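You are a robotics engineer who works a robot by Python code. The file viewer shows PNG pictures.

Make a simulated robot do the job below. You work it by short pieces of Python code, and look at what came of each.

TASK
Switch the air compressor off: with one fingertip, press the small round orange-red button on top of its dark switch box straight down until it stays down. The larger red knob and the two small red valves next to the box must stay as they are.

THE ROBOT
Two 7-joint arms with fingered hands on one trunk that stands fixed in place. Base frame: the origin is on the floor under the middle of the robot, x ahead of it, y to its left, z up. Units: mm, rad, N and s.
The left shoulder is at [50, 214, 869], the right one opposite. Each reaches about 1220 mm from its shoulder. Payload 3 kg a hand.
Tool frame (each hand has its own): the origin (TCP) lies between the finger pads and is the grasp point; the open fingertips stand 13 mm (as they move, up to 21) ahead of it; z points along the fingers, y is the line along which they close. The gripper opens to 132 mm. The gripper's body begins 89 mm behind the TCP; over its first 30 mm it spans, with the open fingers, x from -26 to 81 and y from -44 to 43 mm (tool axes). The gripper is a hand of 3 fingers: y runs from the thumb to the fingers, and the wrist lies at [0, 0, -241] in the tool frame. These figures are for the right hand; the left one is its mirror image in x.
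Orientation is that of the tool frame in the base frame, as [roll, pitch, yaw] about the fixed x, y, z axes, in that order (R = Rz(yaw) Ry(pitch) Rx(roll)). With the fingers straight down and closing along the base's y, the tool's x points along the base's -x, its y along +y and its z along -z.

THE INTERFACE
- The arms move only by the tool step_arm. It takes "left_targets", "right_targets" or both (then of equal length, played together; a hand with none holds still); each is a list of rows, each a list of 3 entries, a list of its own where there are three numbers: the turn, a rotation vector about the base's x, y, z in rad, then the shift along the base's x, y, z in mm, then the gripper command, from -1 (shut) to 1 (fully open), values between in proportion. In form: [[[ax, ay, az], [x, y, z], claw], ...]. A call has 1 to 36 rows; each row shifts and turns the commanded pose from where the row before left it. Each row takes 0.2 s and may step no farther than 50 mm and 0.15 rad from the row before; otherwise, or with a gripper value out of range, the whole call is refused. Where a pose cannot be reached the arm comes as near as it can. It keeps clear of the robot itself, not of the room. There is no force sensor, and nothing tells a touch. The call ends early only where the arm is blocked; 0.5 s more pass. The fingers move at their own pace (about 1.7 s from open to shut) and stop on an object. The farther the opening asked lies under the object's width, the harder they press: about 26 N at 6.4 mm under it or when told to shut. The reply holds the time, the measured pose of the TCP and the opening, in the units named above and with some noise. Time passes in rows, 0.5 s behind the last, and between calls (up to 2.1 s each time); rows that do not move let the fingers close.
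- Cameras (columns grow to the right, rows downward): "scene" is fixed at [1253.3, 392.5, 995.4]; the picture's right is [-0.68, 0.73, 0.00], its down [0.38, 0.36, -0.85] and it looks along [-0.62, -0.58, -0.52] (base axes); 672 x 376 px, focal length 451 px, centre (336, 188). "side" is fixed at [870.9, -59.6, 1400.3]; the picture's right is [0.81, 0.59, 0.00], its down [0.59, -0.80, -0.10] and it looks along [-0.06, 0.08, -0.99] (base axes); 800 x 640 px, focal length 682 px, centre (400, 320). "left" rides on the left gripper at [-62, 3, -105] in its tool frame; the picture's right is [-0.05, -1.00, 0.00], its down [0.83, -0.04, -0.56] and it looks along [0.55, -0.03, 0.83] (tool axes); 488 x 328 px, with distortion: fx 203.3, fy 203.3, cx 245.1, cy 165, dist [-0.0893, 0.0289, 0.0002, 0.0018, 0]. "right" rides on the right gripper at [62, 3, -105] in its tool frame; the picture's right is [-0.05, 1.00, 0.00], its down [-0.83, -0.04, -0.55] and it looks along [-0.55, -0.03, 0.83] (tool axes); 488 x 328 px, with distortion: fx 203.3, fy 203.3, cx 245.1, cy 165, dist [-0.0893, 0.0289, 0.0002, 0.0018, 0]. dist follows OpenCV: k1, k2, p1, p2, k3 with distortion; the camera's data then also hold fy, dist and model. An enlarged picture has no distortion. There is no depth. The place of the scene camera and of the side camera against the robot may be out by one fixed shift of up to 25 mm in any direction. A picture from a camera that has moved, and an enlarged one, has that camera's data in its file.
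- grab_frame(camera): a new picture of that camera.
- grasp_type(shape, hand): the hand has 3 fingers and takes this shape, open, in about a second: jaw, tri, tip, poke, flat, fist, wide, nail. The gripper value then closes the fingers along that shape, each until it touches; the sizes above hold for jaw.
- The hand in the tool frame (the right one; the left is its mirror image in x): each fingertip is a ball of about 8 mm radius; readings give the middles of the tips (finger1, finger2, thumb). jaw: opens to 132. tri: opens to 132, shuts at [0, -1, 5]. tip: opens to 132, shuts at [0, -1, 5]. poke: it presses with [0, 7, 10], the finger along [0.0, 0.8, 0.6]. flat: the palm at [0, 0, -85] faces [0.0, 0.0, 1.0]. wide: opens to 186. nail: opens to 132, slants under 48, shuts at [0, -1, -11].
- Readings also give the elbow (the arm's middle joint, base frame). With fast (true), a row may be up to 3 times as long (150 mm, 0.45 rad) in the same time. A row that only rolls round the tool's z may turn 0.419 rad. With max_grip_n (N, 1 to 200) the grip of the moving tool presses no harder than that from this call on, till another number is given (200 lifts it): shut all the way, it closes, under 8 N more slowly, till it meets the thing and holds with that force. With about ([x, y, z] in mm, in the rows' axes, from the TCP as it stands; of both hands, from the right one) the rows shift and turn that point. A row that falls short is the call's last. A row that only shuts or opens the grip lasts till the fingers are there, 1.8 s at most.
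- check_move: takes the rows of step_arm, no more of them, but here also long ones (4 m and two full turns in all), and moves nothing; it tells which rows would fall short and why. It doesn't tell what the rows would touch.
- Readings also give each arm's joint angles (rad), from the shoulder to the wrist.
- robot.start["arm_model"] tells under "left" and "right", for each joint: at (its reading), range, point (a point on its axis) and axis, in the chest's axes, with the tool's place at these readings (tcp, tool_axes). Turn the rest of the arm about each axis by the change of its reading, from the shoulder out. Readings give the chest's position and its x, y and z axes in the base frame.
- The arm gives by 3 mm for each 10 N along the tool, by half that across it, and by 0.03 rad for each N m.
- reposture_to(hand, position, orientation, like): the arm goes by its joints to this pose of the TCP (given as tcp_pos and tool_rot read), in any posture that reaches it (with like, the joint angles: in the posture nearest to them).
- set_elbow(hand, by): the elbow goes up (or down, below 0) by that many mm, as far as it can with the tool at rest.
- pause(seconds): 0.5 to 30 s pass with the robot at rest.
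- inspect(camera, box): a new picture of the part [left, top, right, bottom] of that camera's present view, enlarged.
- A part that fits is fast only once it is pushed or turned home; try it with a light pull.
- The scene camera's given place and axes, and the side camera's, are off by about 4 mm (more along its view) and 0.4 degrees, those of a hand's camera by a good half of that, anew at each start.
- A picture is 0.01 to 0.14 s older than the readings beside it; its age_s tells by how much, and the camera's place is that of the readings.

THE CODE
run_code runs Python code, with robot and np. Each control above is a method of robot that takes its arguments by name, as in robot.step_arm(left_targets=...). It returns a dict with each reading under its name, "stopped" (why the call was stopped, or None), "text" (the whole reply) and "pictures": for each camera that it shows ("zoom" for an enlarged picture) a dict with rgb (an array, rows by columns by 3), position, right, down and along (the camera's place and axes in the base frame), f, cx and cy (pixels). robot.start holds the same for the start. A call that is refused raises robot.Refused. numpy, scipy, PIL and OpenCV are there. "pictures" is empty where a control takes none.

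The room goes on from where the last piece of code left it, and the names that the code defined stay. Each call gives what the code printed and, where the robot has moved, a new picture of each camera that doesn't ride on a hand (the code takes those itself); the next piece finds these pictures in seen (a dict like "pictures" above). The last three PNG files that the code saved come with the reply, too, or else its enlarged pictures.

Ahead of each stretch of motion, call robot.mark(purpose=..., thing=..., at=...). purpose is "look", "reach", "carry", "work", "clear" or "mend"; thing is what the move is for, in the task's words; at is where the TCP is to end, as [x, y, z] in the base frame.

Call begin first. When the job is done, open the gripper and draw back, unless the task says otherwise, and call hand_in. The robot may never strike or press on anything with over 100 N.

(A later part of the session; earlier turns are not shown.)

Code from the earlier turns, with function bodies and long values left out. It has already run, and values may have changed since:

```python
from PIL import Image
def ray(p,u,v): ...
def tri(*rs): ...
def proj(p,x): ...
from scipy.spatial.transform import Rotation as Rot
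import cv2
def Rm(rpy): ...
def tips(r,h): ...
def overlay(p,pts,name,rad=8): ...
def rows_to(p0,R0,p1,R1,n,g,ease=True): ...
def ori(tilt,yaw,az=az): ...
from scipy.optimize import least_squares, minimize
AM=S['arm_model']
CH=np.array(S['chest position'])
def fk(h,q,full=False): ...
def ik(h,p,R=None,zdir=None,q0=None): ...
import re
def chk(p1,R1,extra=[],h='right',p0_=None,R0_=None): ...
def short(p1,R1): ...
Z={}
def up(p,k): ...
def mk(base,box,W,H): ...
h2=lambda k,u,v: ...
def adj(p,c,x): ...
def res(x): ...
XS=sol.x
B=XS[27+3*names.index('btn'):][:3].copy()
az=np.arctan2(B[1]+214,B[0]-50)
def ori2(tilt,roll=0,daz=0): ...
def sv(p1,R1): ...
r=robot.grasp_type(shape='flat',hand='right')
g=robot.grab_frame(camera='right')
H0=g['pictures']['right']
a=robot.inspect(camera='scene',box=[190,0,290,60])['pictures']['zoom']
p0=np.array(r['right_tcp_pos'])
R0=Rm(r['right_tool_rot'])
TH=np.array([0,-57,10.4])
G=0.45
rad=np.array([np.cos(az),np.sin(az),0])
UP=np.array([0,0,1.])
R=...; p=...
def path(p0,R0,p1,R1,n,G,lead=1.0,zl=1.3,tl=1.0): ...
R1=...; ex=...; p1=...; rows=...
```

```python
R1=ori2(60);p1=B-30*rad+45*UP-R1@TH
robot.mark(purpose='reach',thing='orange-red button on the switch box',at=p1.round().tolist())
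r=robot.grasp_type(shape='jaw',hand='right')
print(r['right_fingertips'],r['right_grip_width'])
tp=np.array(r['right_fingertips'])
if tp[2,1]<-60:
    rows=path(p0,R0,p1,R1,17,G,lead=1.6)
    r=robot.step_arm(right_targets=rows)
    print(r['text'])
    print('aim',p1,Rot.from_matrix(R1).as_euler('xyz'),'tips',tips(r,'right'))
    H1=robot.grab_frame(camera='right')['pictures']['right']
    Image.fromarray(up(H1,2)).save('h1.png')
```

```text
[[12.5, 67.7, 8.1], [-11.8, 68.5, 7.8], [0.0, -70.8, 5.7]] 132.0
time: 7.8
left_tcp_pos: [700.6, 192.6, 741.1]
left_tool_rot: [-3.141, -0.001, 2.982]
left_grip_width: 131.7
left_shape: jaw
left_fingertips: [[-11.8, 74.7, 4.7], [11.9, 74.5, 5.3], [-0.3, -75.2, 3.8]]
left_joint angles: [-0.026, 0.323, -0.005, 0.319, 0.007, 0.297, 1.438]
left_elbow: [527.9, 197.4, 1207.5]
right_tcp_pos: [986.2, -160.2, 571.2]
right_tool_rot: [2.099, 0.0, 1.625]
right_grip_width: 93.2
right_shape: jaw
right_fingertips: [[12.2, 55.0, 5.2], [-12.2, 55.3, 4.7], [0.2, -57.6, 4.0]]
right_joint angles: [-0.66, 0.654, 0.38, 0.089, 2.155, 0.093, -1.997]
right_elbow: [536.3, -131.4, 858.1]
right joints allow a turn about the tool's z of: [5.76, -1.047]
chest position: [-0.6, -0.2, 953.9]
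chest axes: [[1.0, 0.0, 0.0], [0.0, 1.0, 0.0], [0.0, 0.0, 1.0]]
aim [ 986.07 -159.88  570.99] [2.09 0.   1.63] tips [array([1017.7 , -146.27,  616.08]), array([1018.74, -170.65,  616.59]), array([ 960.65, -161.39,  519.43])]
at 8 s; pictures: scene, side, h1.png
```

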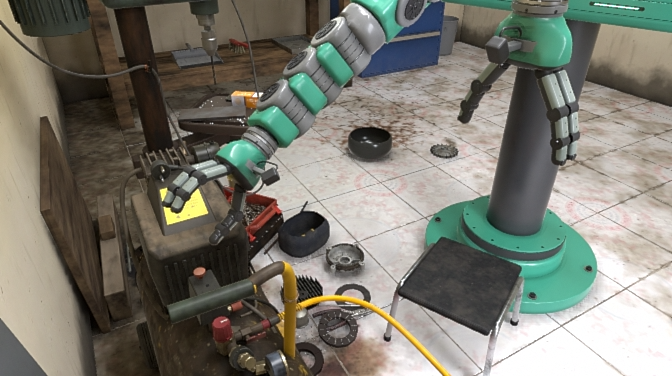

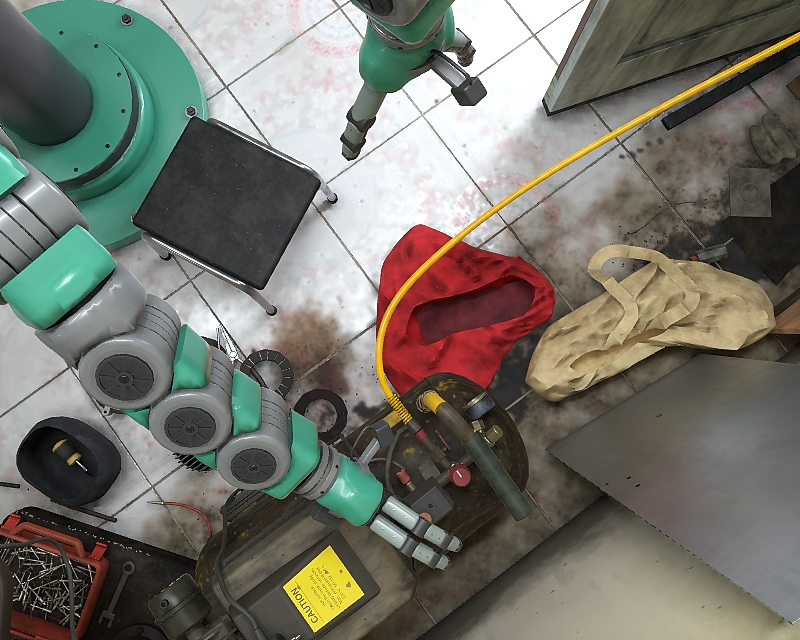

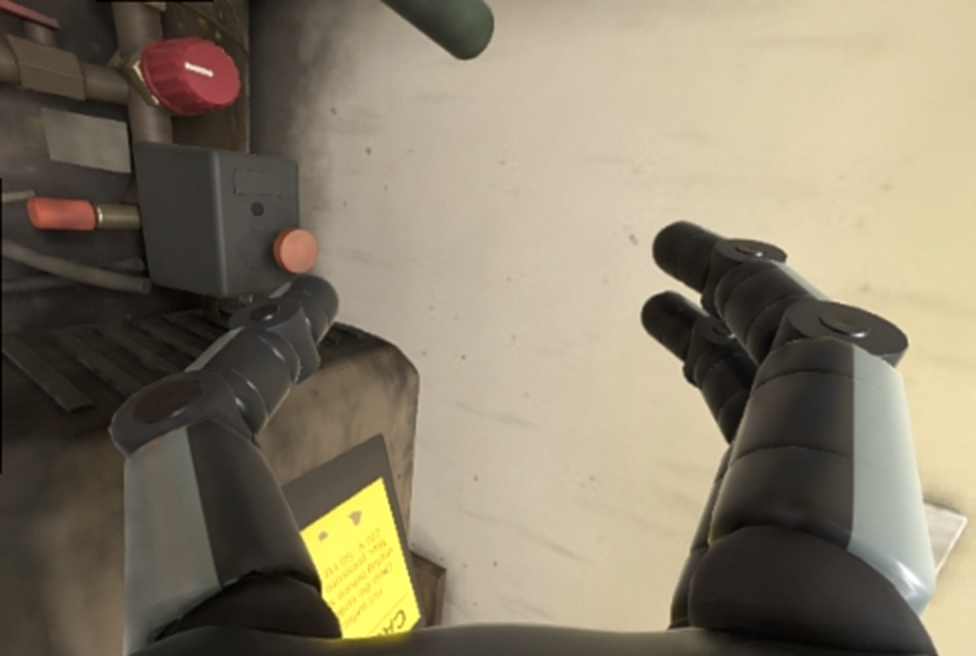

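```python
Z['h1']=robot.inspect(camera='right',box=[110,90,200,180])['pictures']['zoom']
Z['h2']=robot.inspect(camera='right',box=[310,100,400,190])['pictures']['zoom']
Z['c2']=robot.inspect(camera='scene',box=[170,205,260,290])['pictures']['zoom']
Z['c3']=robot.inspect(camera='scene',box=[180,260,220,286])['pictures']['zoom']
Image.fromarray(np.vstack([up(Z['h1'],2),up(Z['h2'],2)])).save('hh.png')
Image.fromarray(up(Z['c2'],2)).save('c2.png');Image.fromarray(up(Z['c3'],2)).save('c3.png')
print('pred btn hand',2*proj(Z['h1'],B),2*proj(adj(Z['h1'],0,XS),B))
print('thumb hand',2*proj(Z['h1'],tips(r,'right')[2]),'fing',[2*proj(Z['h2'],t)+[0,656] for t in tips(r,'right')[:2]])
print('scene btn',2*proj(adj(Z['c2'],3,XS),B),'thumb',2*proj(adj(Z['c2'],3,XS),tips(r,'right')[2]))
for k in ('h1','h2','c2','c3'): print(k,{a:b for a,b in Z[k].items() if a!='rgb'})
```

```text
pred btn hand [483.33 241.77] [478.15 260.67]
thumb hand [502.22 456.84] fing [array([325.28, 847.18]), array([ 281.01, 1092.08])]
scene btn [534.52 584.64] thumb [654.54 295.95]
h1 {'position': array([ 891.7, -103.4,  629.2]), 'right': array([ 0.5 , -0.03,  0.86]), 'down': array([-0.46, -0.86,  0.24]), 'along': array([ 0.73, -0.52, -0.45]), 'f': 705.8, 'cx': 569.3, 'cy': 273.3, 'age_s': 0.041}
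h2 {'position': array([ 891.7, -103.4,  629.2]), 'right': array([ 0.5 , -0.03,  0.86]), 'down': array([-0.46, -0.86,  0.24]), 'along': array([ 0.73, -0.52, -0.45]), 'f': 705.2, 'cx': -151.2, 'cy': 236.8, 'age_s': 0.041}
c2 {'position': array([1253.3,  392.5,  995.4]), 'right': array([-0.68,  0.73,  0.  ]), 'down': array([ 0.38,  0.36, -0.85]), 'along': array([-0.62, -0.58, -0.52]), 'f': 1993.7, 'cx': 871.2, 'cy': -75.2, 'age_s': 0.105}
c3 {'position': array([1253.3,  392.5,  995.4]), 'right': array([-0.68,  0.73,  0.  ]), 'down': array([ 0.38,  0.36, -0.85]), 'along': array([-0.62, -0.58, -0.52]), 'f': 6517.7, 'cx': 2302.8, 'cy': -1041.2, 'age_s': 0.105}
at 8 s; pictures: hh.png, c2.png, c3.png
```

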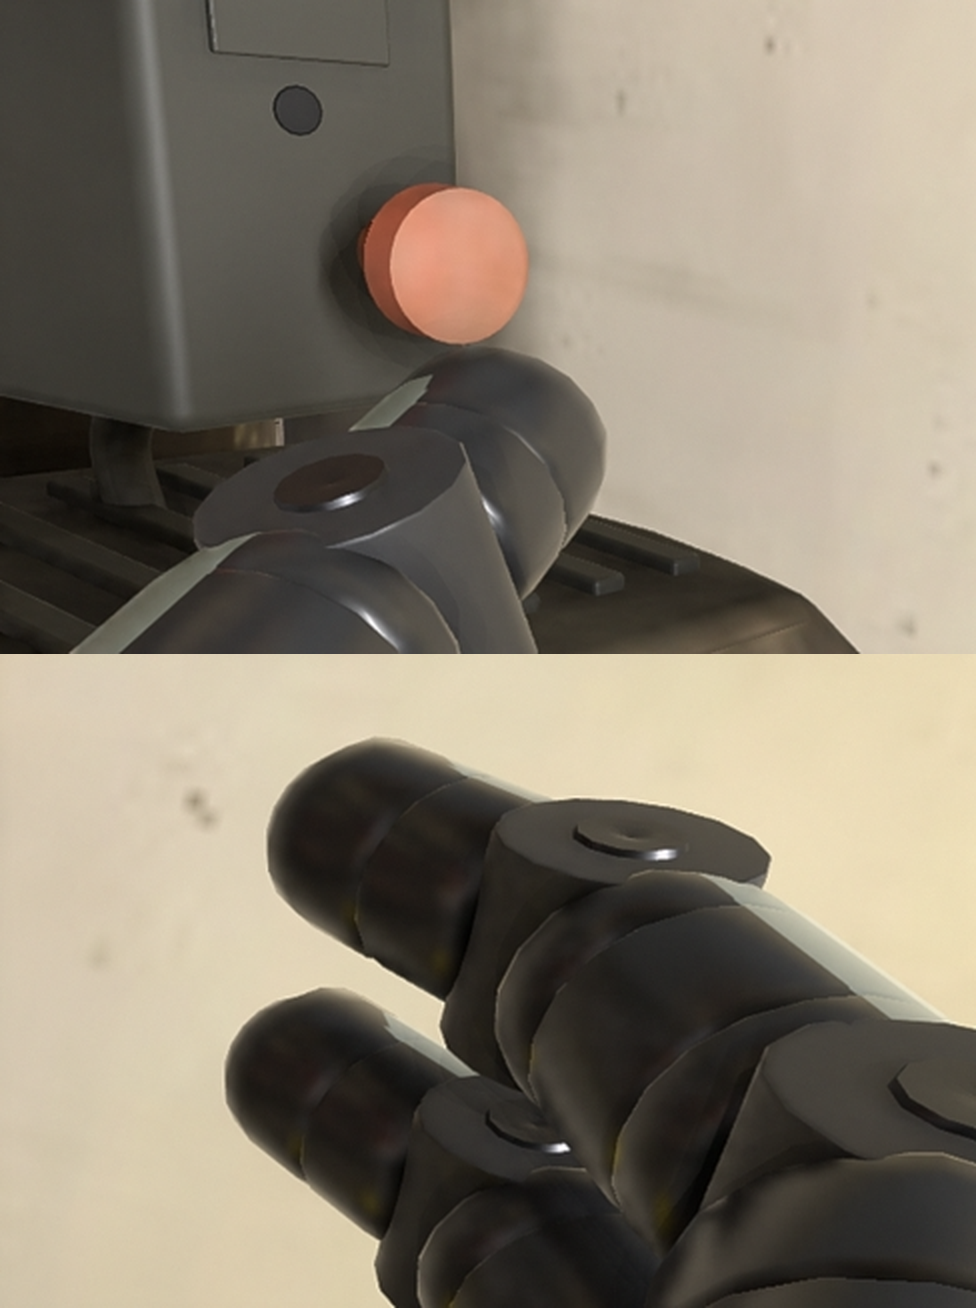

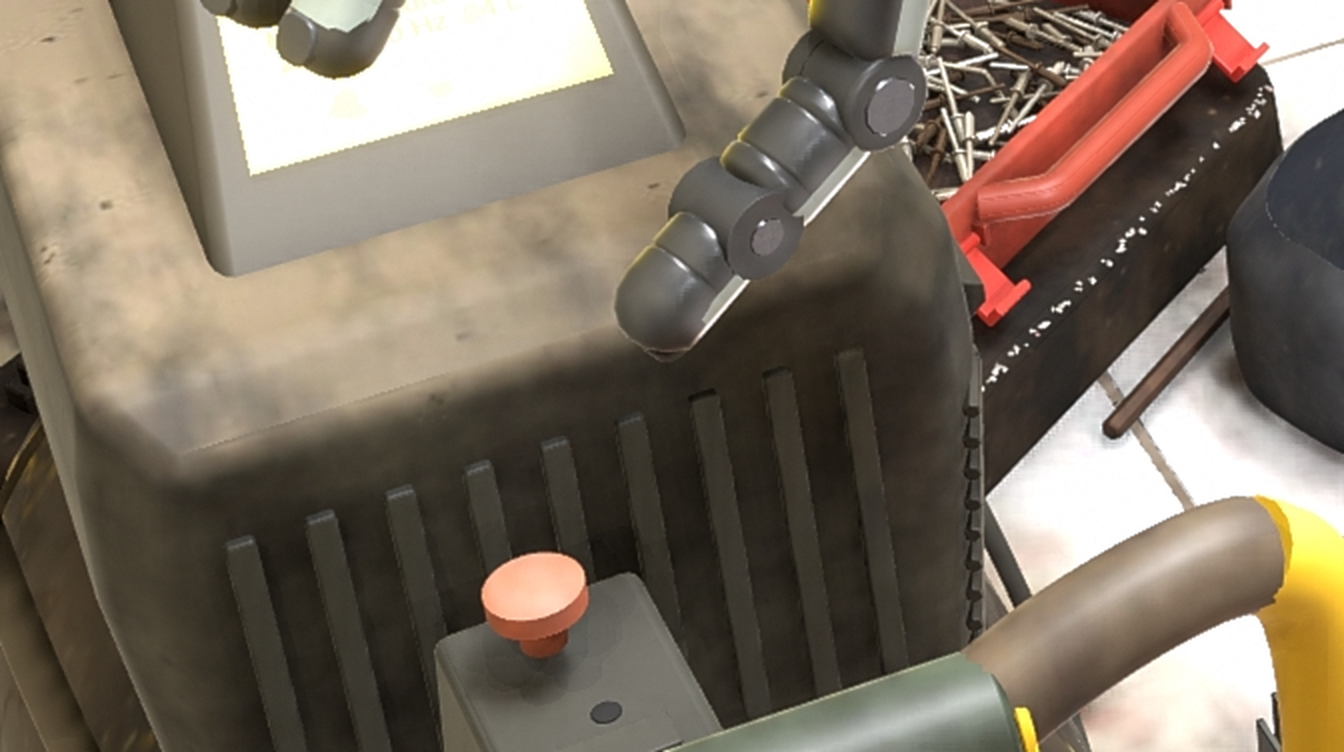

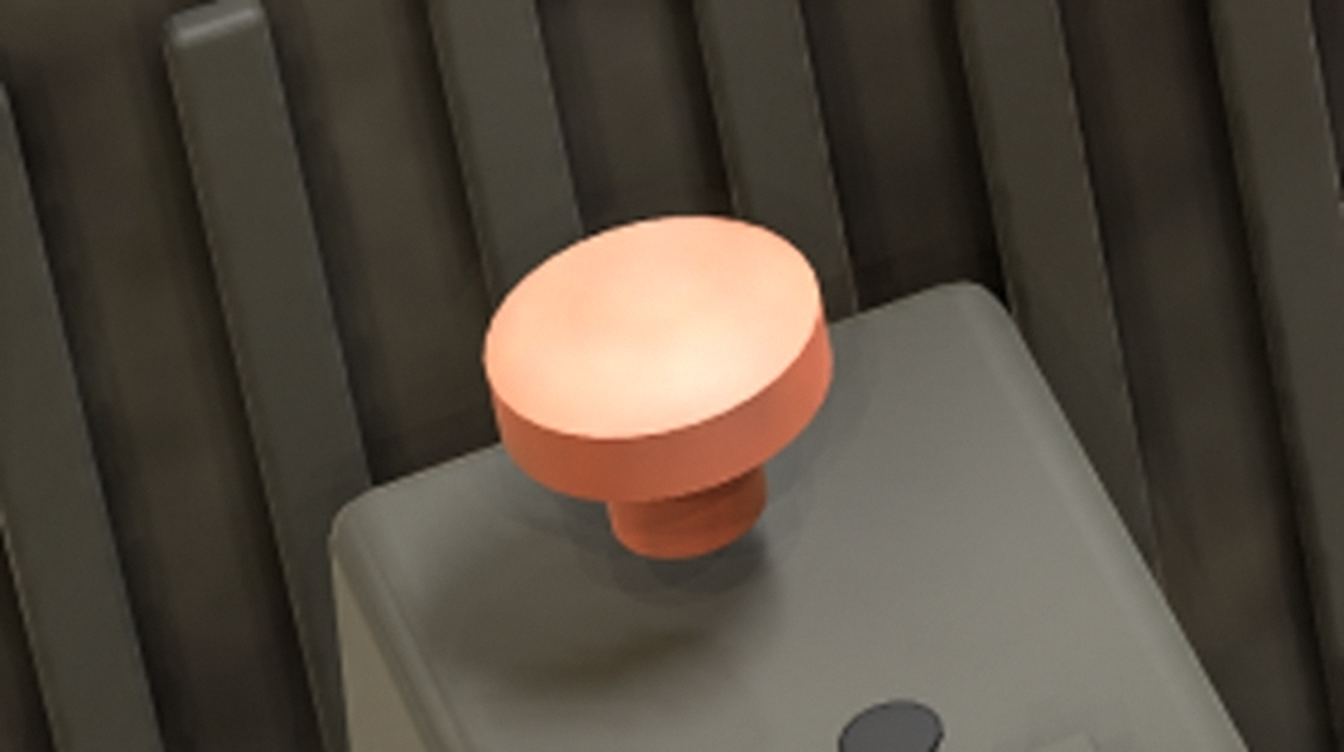

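```python
L=75.75
def fk2(q,full=False):
    p=np.array([50.,-213.7,0])+CH;R=Rot.from_euler('z',-q[0]).as_matrix();pts=[]
    Ry=lambda a:np.array([[np.cos(a),0,np.sin(a)],[0,1,0],[-np.sin(a),0,np.cos(a)]])
    Rx=lambda a:np.array([[1,0,0],[0,np.cos(a),-np.sin(a)],[0,np.sin(a),np.cos(a)]])
    Rz=lambda a:np.array([[np.cos(a),-np.sin(a),0],[np.sin(a),np.cos(a),0],[0,0,1]])
    for i in range(3): R=R@Ry(q[1]);pts.append(p);p=p+L*R[:,2]
    for i in range(2): R=R@Rx(q[2]);pts.append(p);p=p+L*R[:,2]
    for i in range(4): R=R@Ry(q[3]);pts.append(p);p=p+L*R[:,2]
    R=R@Rz(q[4]);pts.append(p);p=p+65.5*R[:,2]
    for i in range(3): R=R@Ry(q[5]);pts.append(p);p=p+(L if i<2 else 241.4)*R[:,2]
    R=R@Rz(q[6])@RT
    return (p,R,pts) if full else (p,R)
RT=np.eye(3)
p,R=fk2(AM['right']['at']);RT=R.T@np.array(AM['right']['tool_axes']).T
print(p-CH,AM['right']['tcp'],RT)
RT=np.round(RT)
p,R=fk2(r['right_joint angles']);print(p,r['right_tcp_pos'],Rot.from_matrix(R).as_euler('xyz'),r['right_tool_rot'])
lo,hi=np.array(AM['right']['range']).T
B2=B+[-1.8,-3.2,-2.2]
def deepest(tip,dx,hi=hi,seeds=12):
    xy=(B2+dx*rad)[:2];best=None;rng=np.random.default_rng(0)
    for s in range(seeds):
        q0=np.clip(np.array([0,.64,0,.08,0,0,0])+rng.normal(size=7)*[.4,0,.3,.05,1,.05,1.5],lo,hi)
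        def pt(q): p,R=fk2(q);return p+R@tip
        o=minimize(lambda q:pt(q)[2]/100,q0,method='SLSQP',bounds=list(zip(lo,hi)),constraints={'type':'eq','fun':lambda q:(pt(q)[:2]-xy)/100},options={'maxiter':200,'ftol':1e-9})
        if o.success and (best is None or o.fun<best.fun): best=o
    p,R=fk2(best.x)
    return B2[2]+8-best.fun*100,best.x,np.degrees(np.arccos(-R[2,2])),R[2]
for n,tip in (('tcp',[0,0,0]),('thumb open',[0,-75.3,3.9]),('thumb now',[0,-57.6,4]),('finger open',[12,74.5,5.3]),('flat',[11.5,12.3,14]),('wide',[0,-102,-13])):
    print(n,deepest(np.array(tip,float),-5,seeds=5))
```

```text
[ 698.66 -428.36 -190.6 ] [698.5, -428.4, -190.6] [[ 0. -1.  0.]
 [ 1.  0.  0.]
 [-0.  0.  1.]]
[ 985.54 -158.84  572.2 ] [986.2, -160.2, 571.2] [ 2.1  -0.    1.63] [2.099, 0.0, 1.625]
tcp (np.float64(-26.295543653336892), array([-0.05,  0.65, -0.  ,  0.09,  0.  , -0.02,  0.32]), np.float64(52.75222823284604), array([ 0.25,  0.76, -0.61]))
thumb open (np.float64(-3.306887942919275), array([-0.05,  0.65, -0.  ,  0.1 ,  0.  , -0.12,  0.  ]), np.float64(66.32913038991677), array([ 0.  ,  0.92, -0.4 ]))
thumb now (np.float64(-9.793957118551589), array([-0.05,  0.65,  0.  ,  0.1 ,  0.  , -0.1 ,  0.  ]), np.float64(63.30989949794328), array([ 0.  ,  0.89, -0.45]))
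finger open (np.float64(-1.0946594626654473), array([-0.05,  0.65, -0.  ,  0.1 ,  0.  , -0.12, -2.98]), np.float64(66.15280111385528), array([-0.15, -0.9 , -0.4 ]))
flat (np.float64(-2.779991805371367), array([-0.05,  0.65, -0.  ,  0.1 ,  0.  , -0.04, -2.39]), np.float64(54.595399910266394), array([-0.56, -0.6 , -0.58]))
wide (np.float64(-15.620455037275974), array([-0.05,  0.65, -0.  ,  0.1 , -0.  , -0.16, -0.  ]), np.float64(73.19476316586145), array([-0.  ,  0.96, -0.29]))
at 8 s; pictures: none, as the robot has not moved
```

```python
hi2=hi.copy();hi2[1]=0.654
THO=np.array([0,-75.3,3.9])
for dx in (-7,-9,-11):
    print(dx,deepest(THO,dx,hi=hi2,seeds=3))
pc=np.array(r['right_tcp_pos']);Rc=Rm(r['right_tool_rot'])
def rows_pt(pc,Rc,tip0,P1,R1,tip1,n,g0,g1):
    t=np.linspace(0,1,n+1);s=0.3*t+0.7*(0.5-0.5*np.cos(np.pi*t))
    rv=Rot.from_matrix(R1@Rc.T).as_rotvec();p1=P1-R1@tip1
    return [[(rv*d).tolist(),((p1-pc)*d).tolist(),float(g0+(g1-g0)*min(1,(i+1)/3))] for i,d in enumerate(np.diff(s))]
for tilt in (62,64,65,66,67):
  for daz in (0,-1.5,1.5):
    R2=ori2(tilt,0,daz)
    rows=rows_pt(pc,Rc,None,B2-10*rad+(8+10)*UP,R2,THO,8,G,1)
    t=robot.check_move(right_targets=rows+[[[0,0,0],[0,0,-1],1]]*28)['text'].split('\n')[0]
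    m=re.search(r'\(row (\d+): (.*); no',t)
    print(tilt,daz,(int(m.group(1))-18,m.group(2)) if m else t)
Z['c4']=robot.inspect(camera='scene',box=[203,222,243,250])['pictures']['zoom']
Image.fromarray(up(Z['c4'],2)).save('c4.png')
```

```text
-7 (np.float64(5.025638152499766), array([-0.05,  0.65, -0.  ,  0.09,  0.  , -0.12,  0.  ]), np.float64(66.27655687604951), array([ 0.  ,  0.92, -0.4 ]))
-9 (np.float64(7.486547019223906), array([-0.05,  0.65, -0.  ,  0.1 ,  0.  , -0.12,  0.  ]), np.float64(66.02854981187511), array([ 0.  ,  0.91, -0.41]))
-11 (np.float64(9.925392039908672), array([-0.05,  0.65,  0.  ,  0.1 ,  0.  , -0.12,  0.  ]), np.float64(65.78187049485449), array([ 0.  ,  0.91, -0.41]))
62 0 (8, 'joint 2, 5 at its end (1 is at the shoulder); short by 3.0 mm and 0.0 rad')
62 -1.5 (3, 'joint 2, 5 at its end (1 is at the shoulder); short by 3.0 mm and 0.0 rad')
62 1.5 (17, 'joint 2, 5 at its end (1 is at the shoulder); short by 3.0 mm and 0.0 rad')
64 0 (6, 'joint 2, 5 at its end (1 is at the shoulder); short by 3.0 mm and 0.0 rad')
64 -1.5 (0, 'joint 2, 5 at its end (1 is at the shoulder); short by 3.0 mm and 0.0 rad')
64 1.5 (11, 'joint 2, 5 at its end (1 is at the shoulder); short by 3.0 mm and 0.0 rad')
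65 0 (4, 'joint 2, 5 at its end (1 is at the shoulder); short by 3.0 mm and 0.0 rad')
65 -1.5 (-3, 'joint 2, 5 at its end (1 is at the shoulder); short by 3.0 mm and 0.017 rad')
65 1.5 (15, 'joint 2, 5 at its end (1 is at the shoulder); short by 3.0 mm and 0.0 rad')
66 0 (2, 'joint 2, 5 at its end (1 is at the shoulder); short by 3.0 mm and 0.0 rad')
66 -1.5 (-6, 'joint 2, 5 at its end (1 is at the shoulder); short by 3.0 mm and 0.017 rad')
66 1.5 every row is in reach
67 0 (0, 'joint 2, 5 at its end (1 is at the shoulder); short by 3.0 mm and 0.017 rad')
67 -1.5 (0, 'joint 2, 5 at its end (1 is at the shoulder); short by 3.0 mm and 0.017 rad')
67 1.5 (12, 'joint 2, 5 at its end (1 is at the shoulder); short by 3.0 mm and 0.0 rad')
at 8 s; pictures: scene, side, c4.png
```

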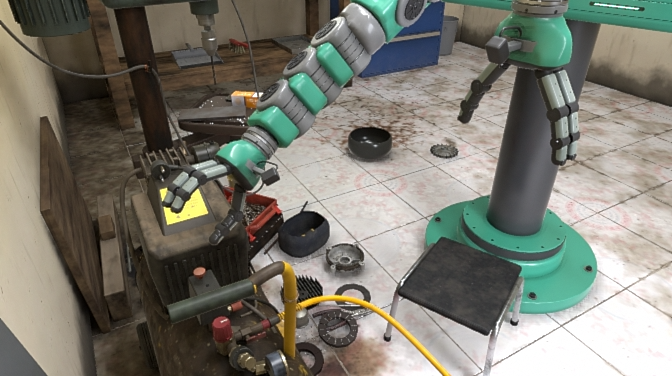

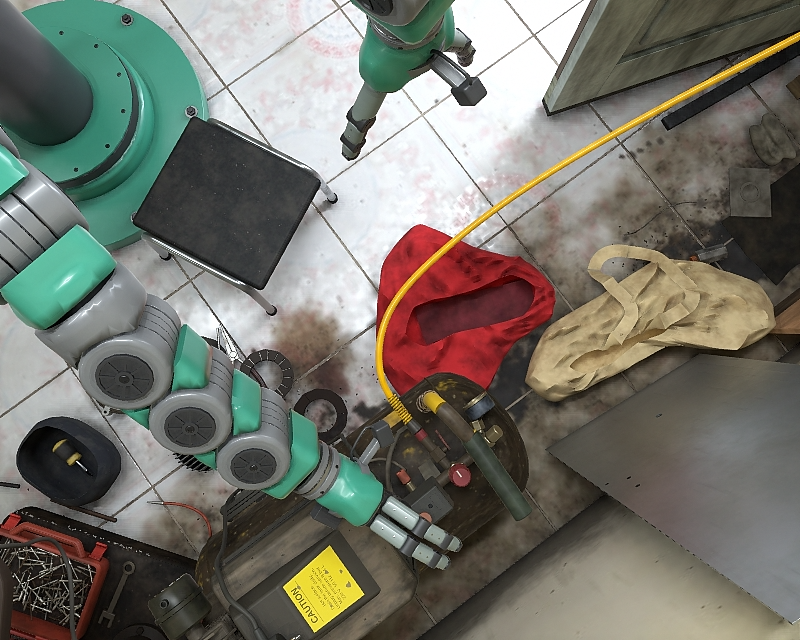

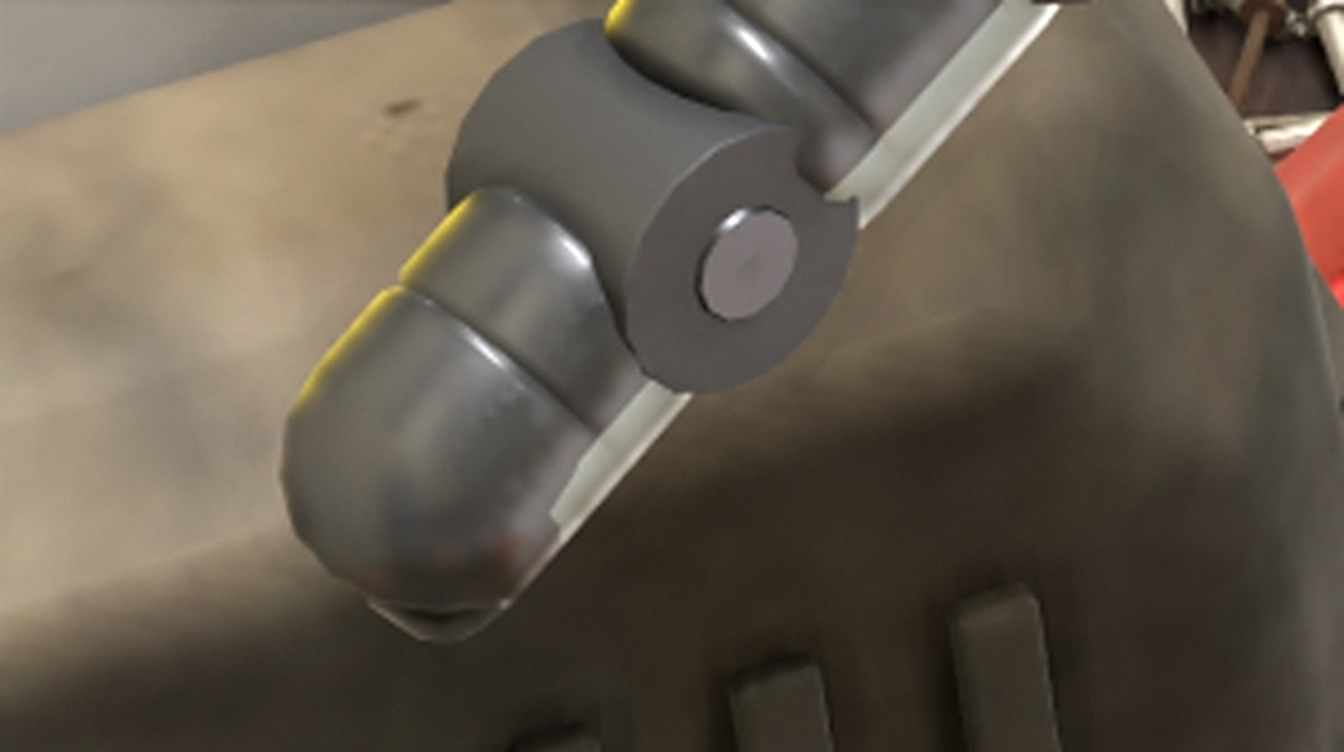

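```python
def deepest2(tip,dx,q5=2.85):
    xy=(B2+dx*rad)[:2];bd=list(zip(lo,hi2));bd[4]=(q5,q5)
    def pt(q): p,R=fk2(q);return p+R@tip
    o=minimize(lambda q:pt(q)[2]/100,[-.05,.65,0,.1,q5,.12,-2.8],method='SLSQP',bounds=bd,constraints={'type':'eq','fun':lambda q:(pt(q)[:2]-xy)/100},options={'maxiter':300,'ftol':1e-10})
    p,R=fk2(o.x);return B2[2]+8-o.fun*100,o.x,R
for q5 in (2.85,2.6,2.3):
    d,q,Ro=deepest2(THO,-10,q5)
    print(round(d,2),q,'tilt',np.degrees(np.arccos(-Ro[2,2])),'daz',np.degrees(np.arctan2(Ro[1,2],Ro[0,2])-az),'x.z',Ro[2,0])
def probe(R2,dx=-10):
    rows=rows_pt(pc,Rc,None,B2+dx*rad+(8+10)*UP,R2,THO,8,G,1)
    out=[]
    for dep in (8,10,12,14,18):
        n=dep+10
        t=robot.check_move(right_targets=rows+[[[0,0,0],[0,0,-n/8],1]]*7+[[[0,0,0],[0,0,-n/8],1]])['text'].split('\n')[0]
        m=re.search(r'\(row (\d+): (.*) at its.*short by ([\d.]+)',t)
        out.append((m.group(1),m.group(2)[6:],m.group(3)) if m else 'ok' if 'every' in t else t)
    return out
for tilt,daz,roll in ((65,2,0),(65,3,0),(65,4,0),(65,5,0),(66,3,0),(66,4.5,0),(64,3,0),(65,4,3),(65,4,-3)):
    print(tilt,daz,roll,probe(ori2(tilt,roll,daz)))
```

```text
8.2 [-0.06  0.65  0.01  0.09  2.85  0.11 -3.  ] tilt 65.18503941597997 daz 4.36522367723592 x.z -0.09236472400154813
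7.85 [-0.06  0.65  0.02  0.09  2.6   0.11 -3.  ] tilt 63.65819877457764 daz 8.513875462739414 x.z -0.2723951180753492
7.46 [-0.06  0.65  0.02  0.08  2.3   0.1  -3.  ] tilt 60.90613792226479 daz 12.705500563520332 x.z -0.467104126920136
65 2 0 ['ok', 'ok', ('16', '2, 5', '4.0'), ('15', '2, 5', '4.0'), ('14', '2, 5', '4.0')]
65 3 0 ['ok', 'ok', ('16', '2, 5', '4.0'), 'ok', 'ok']
65 4 0 ['ok', 'ok', 'ok', ('16', '2, 5', '4.0'), ('15', '2, 5', '5.0')]
65 5 0 ['ok', 'ok', ('16', '2', '5.0'), 'ok', ('14', '2', '3.0')]
66 3 0 ['ok', 'ok', ('16', '2, 5', '4.0'), ('16', '2, 5', '5.0'), ('15', '2, 5', '5.0')]
66 4.5 0 ['ok', 'ok', ('16', '2, 5', '3.0'), ('16', '2, 5', '5.0'), ('15', '2, 5', '6.0')]
64 3 0 ['ok', 'ok', ('16', '2, 5', '4.0'), 'ok', ('15', '2, 5', '3.0')]
65 4 3 ['ok', 'ok', ('16', '2', '4.0'), 'ok', ('16', '2, 5', '5.0')]
65 4 -3 ['ok', 'ok', 'ok', 'ok', ('15', '2, 5', '3.0')]
at 8 s; pictures: scene, side
```

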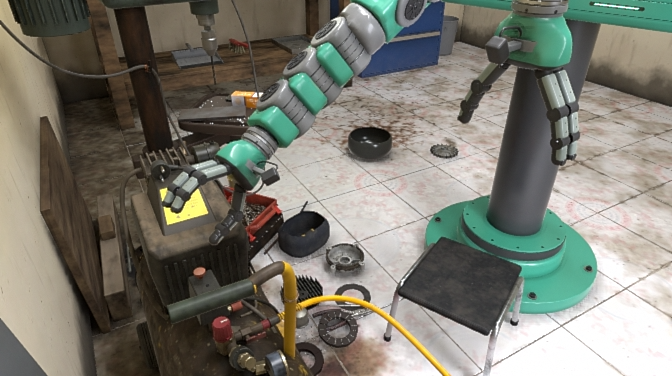

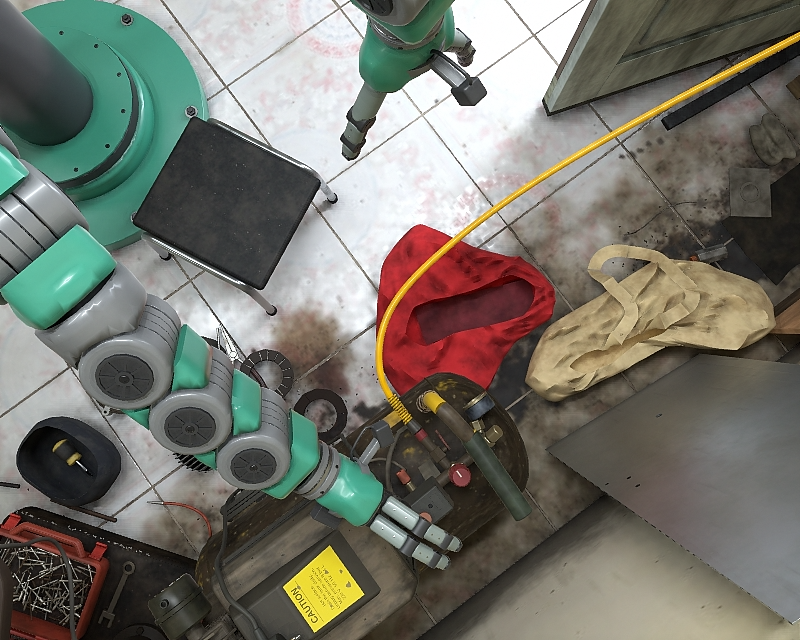

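```python
R2=ori2(65,-4,4.5)
Ph=B2-9.5*rad+(8+10)*UP
rows=rows_pt(pc,Rc,None,Ph,R2,THO,8,G,1)
print(robot.check_move(right_targets=rows)['text'])
robot.mark(purpose='reach',thing='orange-red button on the switch box',at=(Ph-R2@THO).round().tolist())
r=robot.step_arm(right_targets=rows)
def show(r):
    print(r['stopped'],r['time'],r['right_tcp_pos'],r['right_tool_rot'],r['right_fingertips'],r['right_joint angles'])
    T=tips(r,'right')[2];print('thumb',T,'rel',T-B2)
    H=robot.inspect(camera='right',box=[85,110,175,200])['pictures']['zoom']
    C=robot.inspect(camera='scene',box=[180,248,230,288])['pictures']['zoom']
    Image.fromarray(up(H,2)).save('H.png');Image.fromarray(up(C,2)).save('C.png')
    print('hand: thumb',2*proj(H,T),'btn',2*proj(H,B2),'scene: thumb',2*proj(adj(C,3,XS),T),'btn',2*proj(adj(C,3,XS),B))
    return H,C,T
print('aim',Ph-R2@THO,Rot.from_matrix(R2).as_euler('xyz'))
H2,C2,T2=show(r)
```

```text
every row is in reach
right fingertips at the last pose, as now bent (base frame): [[1037.0, -134.0, 604.0], [1041.0, -157.0, 606.0], [993.0, -160.0, 504.0]]
aim [1012.51 -153.99  556.95] [2.01 0.06 1.74]
None 9.9 [1012.5, -152.5, 556.7] [2.005, 0.065, 1.735] [[12.1, 74.4, 4.4], [-11.8, 74.2, 4.9], [0.2, -75.6, 3.7]] [-0.358, 0.66, 0.204, 0.084, 2.519, 0.119, -2.541]
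thumb [ 985.15 -161.45  486.69] rel [-9.62  1.03 17.47]
hand: thumb [478.87 322.72] btn [445.35 260.86] scene: thumb [639.85 231.52] btn [568.12 433.93]
at 10 s; pictures: scene, side, H.png, C.png
```

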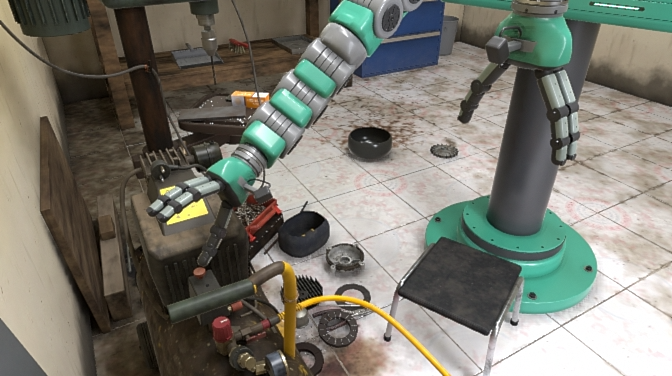

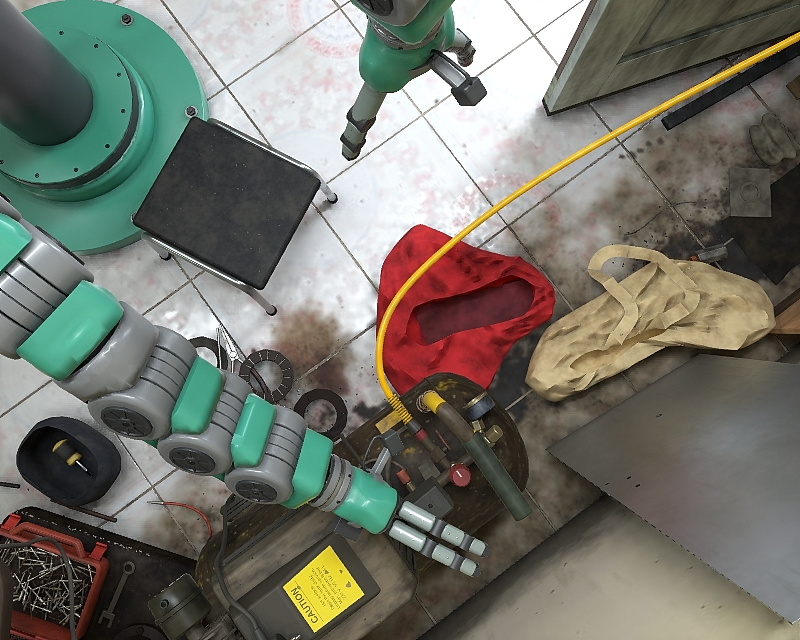

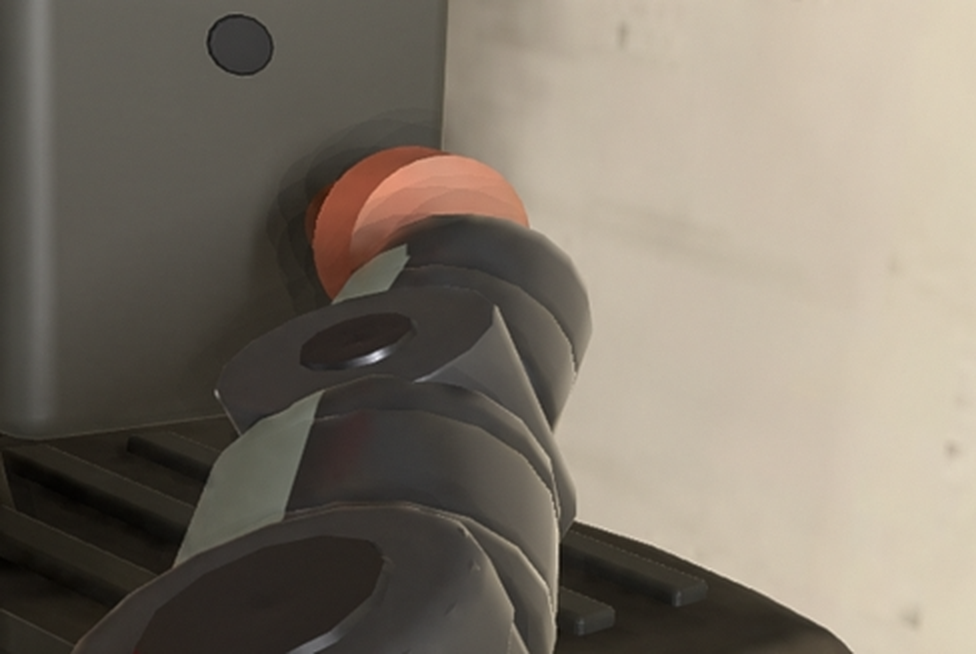

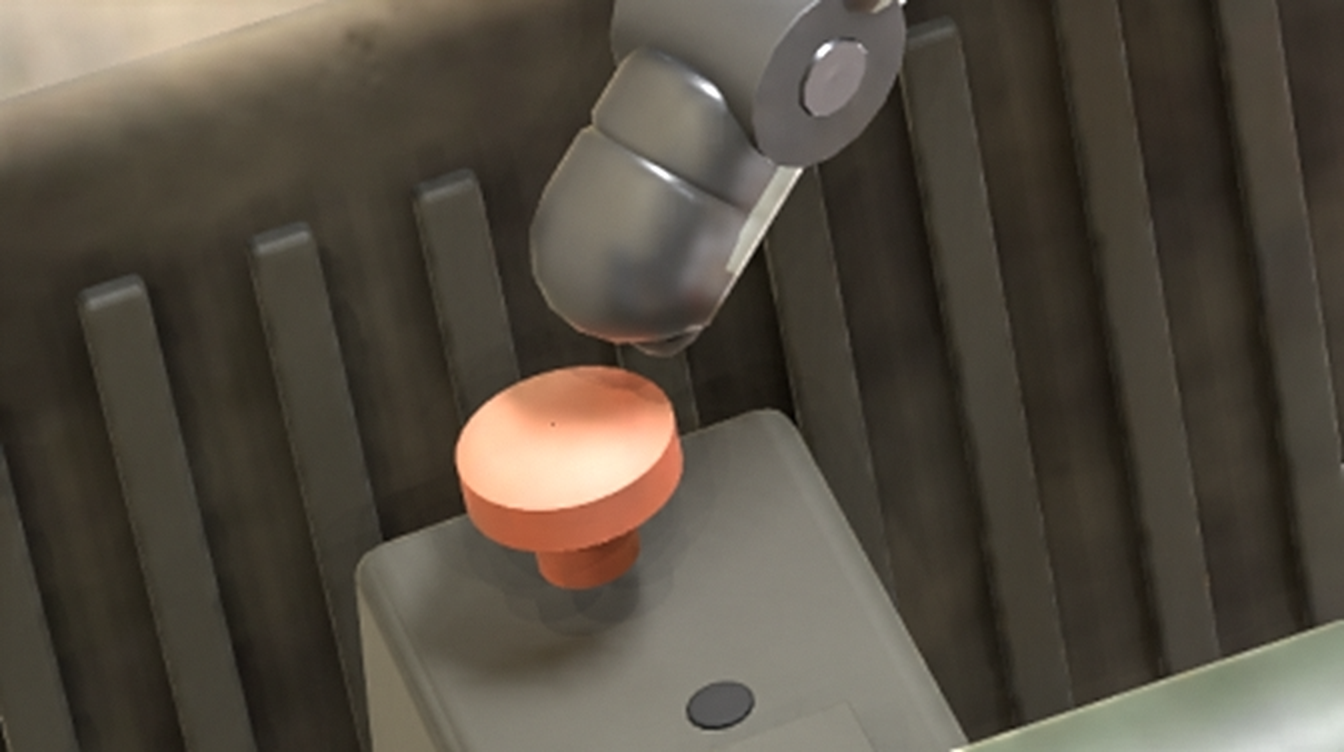

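```python
Ca=adj(C2,3,XS)
ball=tri(ray(H2,485/2,318/2),ray(Ca,629/2,246/2));btn=tri(ray(H2,440/2,258/2),ray(Ca,566/2,438/2))
dot=tri(ray(H2,240/2,44/2),ray(Ca,720/2,705/2))
dip=tri(ray(H2,358/2,340/2),ray(Ca,836/2,77/2))
print('ball',ball,'btn',btn,'dot',dot,'dip side',dip)
lat=np.cross(UP,rad);M=np.array([rad,lat,UP])
print('ball-btn',M@(ball[0]-btn[0]),'reading-btn',M@(T2-btn[0]))
Rn=Rm(r['right_tool_rot'])
dc=dip[0]-Rn[:,0]*11.5;d=ball[0]-dc;print('distal',M@d,np.linalg.norm(d),'tilt',np.degrees(np.arccos(-d[2]/np.linalg.norm(d))))
o,dv=ray(Ca,665/2,354/2)
for xo in (0,2,4):
    t=((ball[0]-o)@Rn[:,0]+xo)/(dv@Rn[:,0]);print('nail',xo,M@(o+t*dv-ball[0]))
print('btn by two hand views',tri(ray(H2,220,129),ray(Z['h1'],459/2,265/2)),'dot',tri(ray(H2,120,22),ray(Z['h1'],298/2,110/2)))
Sd=robot.inspect(camera='side',box=[395,485,475,549])['pictures']['zoom']
overlay(adj(Sd,2,XS),[T2,B],'Sd.png')
```

```text
ball (array([ 986.42, -161.62,  485.72]), [0.1, 0.1]) btn (array([ 995.25, -162.69,  467.86]), [0.1, 0.1]) dot (array([ 994.15, -144.51,  446.34]), [0.4, 0.4]) dip side (array([ 967.75, -153.64,  498.49]), [0.1, 0.1])
ball-btn [-8.75  1.58 17.86] reading-btn [-10.01   1.82  18.83]
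distal [ 16.96   2.36 -13.52] 21.815516578516256 tilt 51.7153122481146
nail 0 [ -2.11  -1.2  -14.93]
nail 2 [ -0.86   1.09 -12.77]
nail 4 [  0.4    3.38 -10.61]
btn by two hand views (array([ 991.7 , -160.41,  472.95]), [0.1, 0.1]) dot (array([1010.39, -151.84,  415.77]), [0.3, 0.3])
at 10 s; pictures: Sd.png
```

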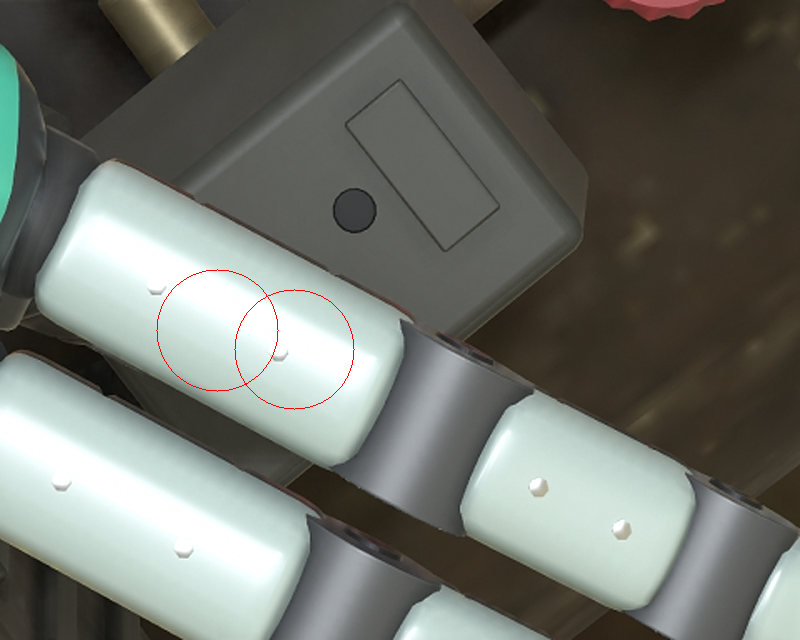

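```python
rows=[[[0,0,0],(0.6*rad-0.8*lat-2.5*UP).tolist(),1]]*2+[[[0,0,0],[0,0,-2],1]]*4+[[[0,0,0],[0,0,-1.5],1]]*3
print(robot.check_move(right_targets=rows)['text'])
robot.mark(purpose='work',thing='orange-red button on the switch box',at=(np.array(r['right_tcp_pos'])+np.sum([w[1] for w in rows],0)).round().tolist())
r=robot.step_arm(right_targets=rows)
H3,C3,T3=show(r)
```

```text
every row is in reach
right fingertips at the last pose, as now bent (base frame): [[1046.0, -133.0, 604.0], [1050.0, -157.0, 606.0], [987.0, -164.0, 470.0]]
None 12.1 [1012.8, -153.8, 542.5] [2.005, 0.063, 1.733] [[12.1, 74.4, 4.4], [-11.8, 74.2, 4.9], [0.0, -74.0, 3.9]] [-0.112, 0.653, 0.051, 0.094, 2.78, 0.117, -2.885]
thumb [ 986.27 -162.53  473.86] rel [-8.49 -0.05  4.64]
hand: thumb [483.89 353.98] btn [529.59 310.79] scene: thumb [644.11 340.8 ] btn [568.12 433.93]
at 12 s; pictures: scene, side, H.png, C.png
```

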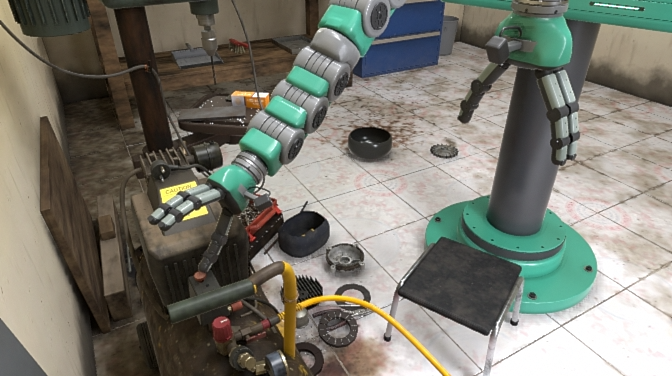

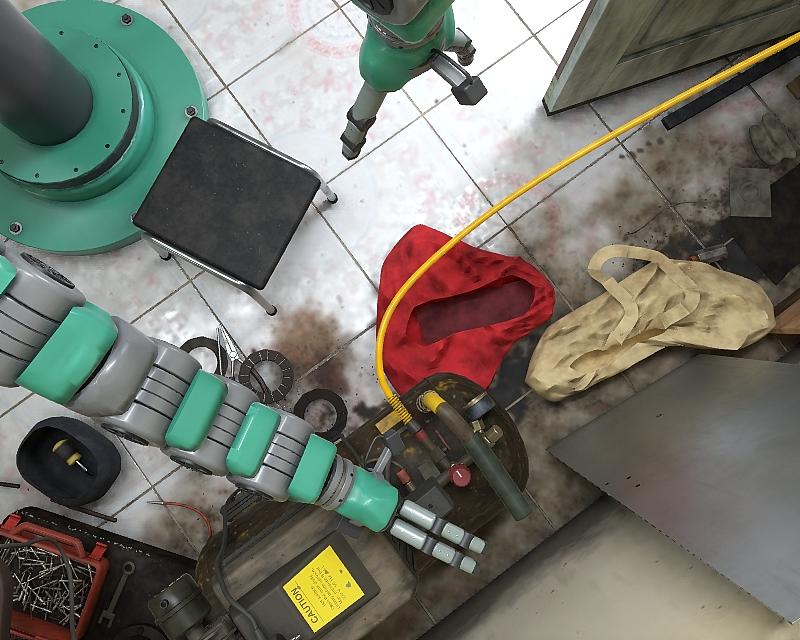

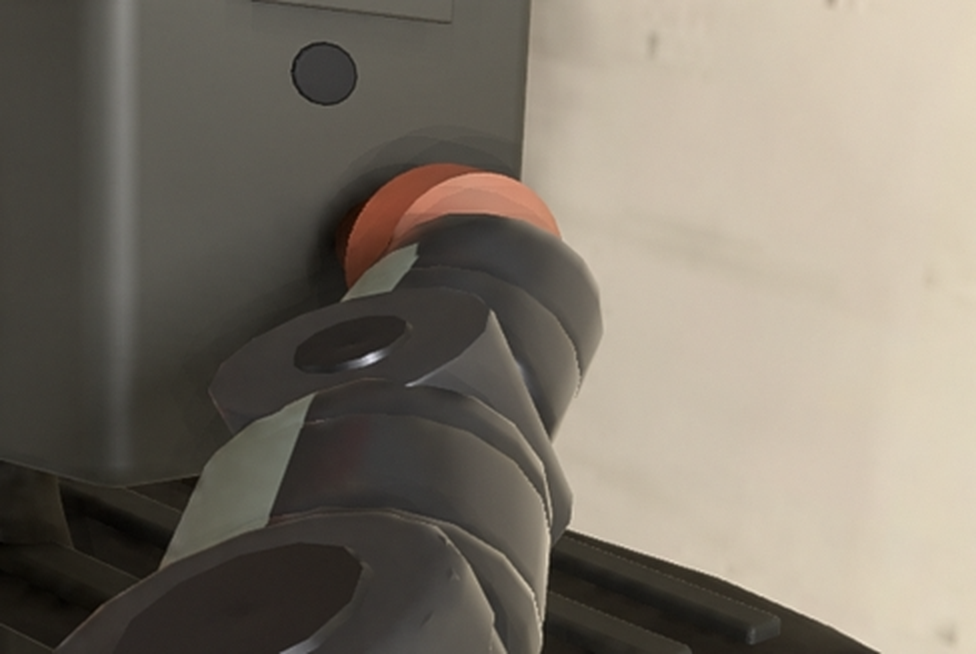

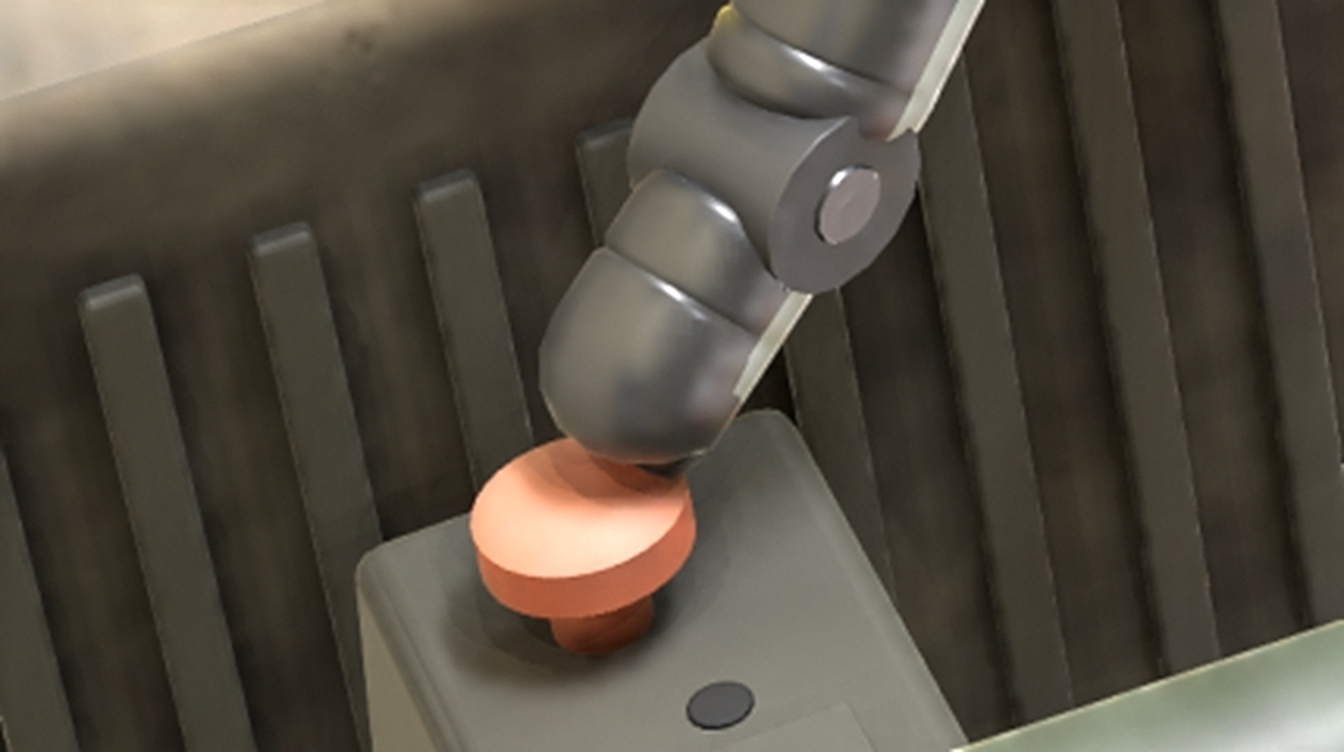

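```python
def btnmask(C):
    im=C['rgb'].astype(int);m=(im[...,0]-im[...,2]>45)&(im[...,0]>1.35*im[...,1]-40)&(im[...,0]>90)
    m[:170]=0;m[:,:200]=0;m[:,380:]=0
    n,lab,st,_=cv2.connectedComponentsWithStats(m.astype(np.uint8));k=1+np.argmax(st[1:,4]);return lab==k,st[k]
def left_edge(C):
    m,st=btnmask(C);ys,xs=np.nonzero(m);sel=xs<=xs.min()+3
    return xs[sel].mean(),ys[sel].mean(),ys.max()
pxmm=proj(Ca,B-UP)-proj(Ca,B)
print(pxmm,left_edge(C2),left_edge(C3),(left_edge(C3)[1]-left_edge(C2)[1])/pxmm[1],(left_edge(C3)[2]-left_edge(C2)[2])/pxmm[1])
Cz=robot.inspect(camera='scene',box=[188,264,216,286])['pictures']['zoom']
Image.fromarray(up(Cz,2)).save('Cz.png')
pc=np.array(r['right_tcp_pos'])
for d in ([0,-2],[0,-3],[0,-4],[0,-6],[0,-10]):
    print(d,robot.check_move(right_targets=[[[0,0,0],(d[0]*rad+d[1]*UP).tolist(),1]])['text'].split('\n')[0])
```

```text
[0.87 4.21] (np.float64(228.93506493506493), np.float64(228.46753246753246), np.int64(294)) (np.float64(236.18333333333334), np.float64(261.4), np.int64(321)) 7.827313349498507 6.417298073037071
[0, -2] every row is in reach
[0, -3] right hand would fall short: row 1 (row 1: joint 2, 5, 7 at its end (1 is at the shoulder); short by 4.0 mm and 0.0 rad; no clear posture reaches the last pose from here; it does with the tool turned by [-0.035, 0.262, -0.017] rad about the base axes)
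[0, -4] right hand would fall short: row 1 (row 1: joint 2, 5, 7 at its end (1 is at the shoulder); short by 5.0 mm and 0.0 rad; no clear posture reaches the last pose from here; it does with the tool turned by [-0.035, 0.262, -0.017] rad about the base axes)
[0, -6] right hand would fall short: row 1 (row 1: joint 2 at its end (1 is at the shoulder); short by 7.0 mm and 0.0 rad; no clear posture reaches the last pose from here; it does with the tool turned by [-0.035, 0.262, -0.017] rad about the base axes)
[0, -10] right hand would fall short: row 1 (row 1: joint 2 at its end (1 is at the shoulder); short by 11.0 mm and 0.0 rad; no clear posture reaches the last pose from here)
at 12 s; pictures: scene, side, Cz.png
```

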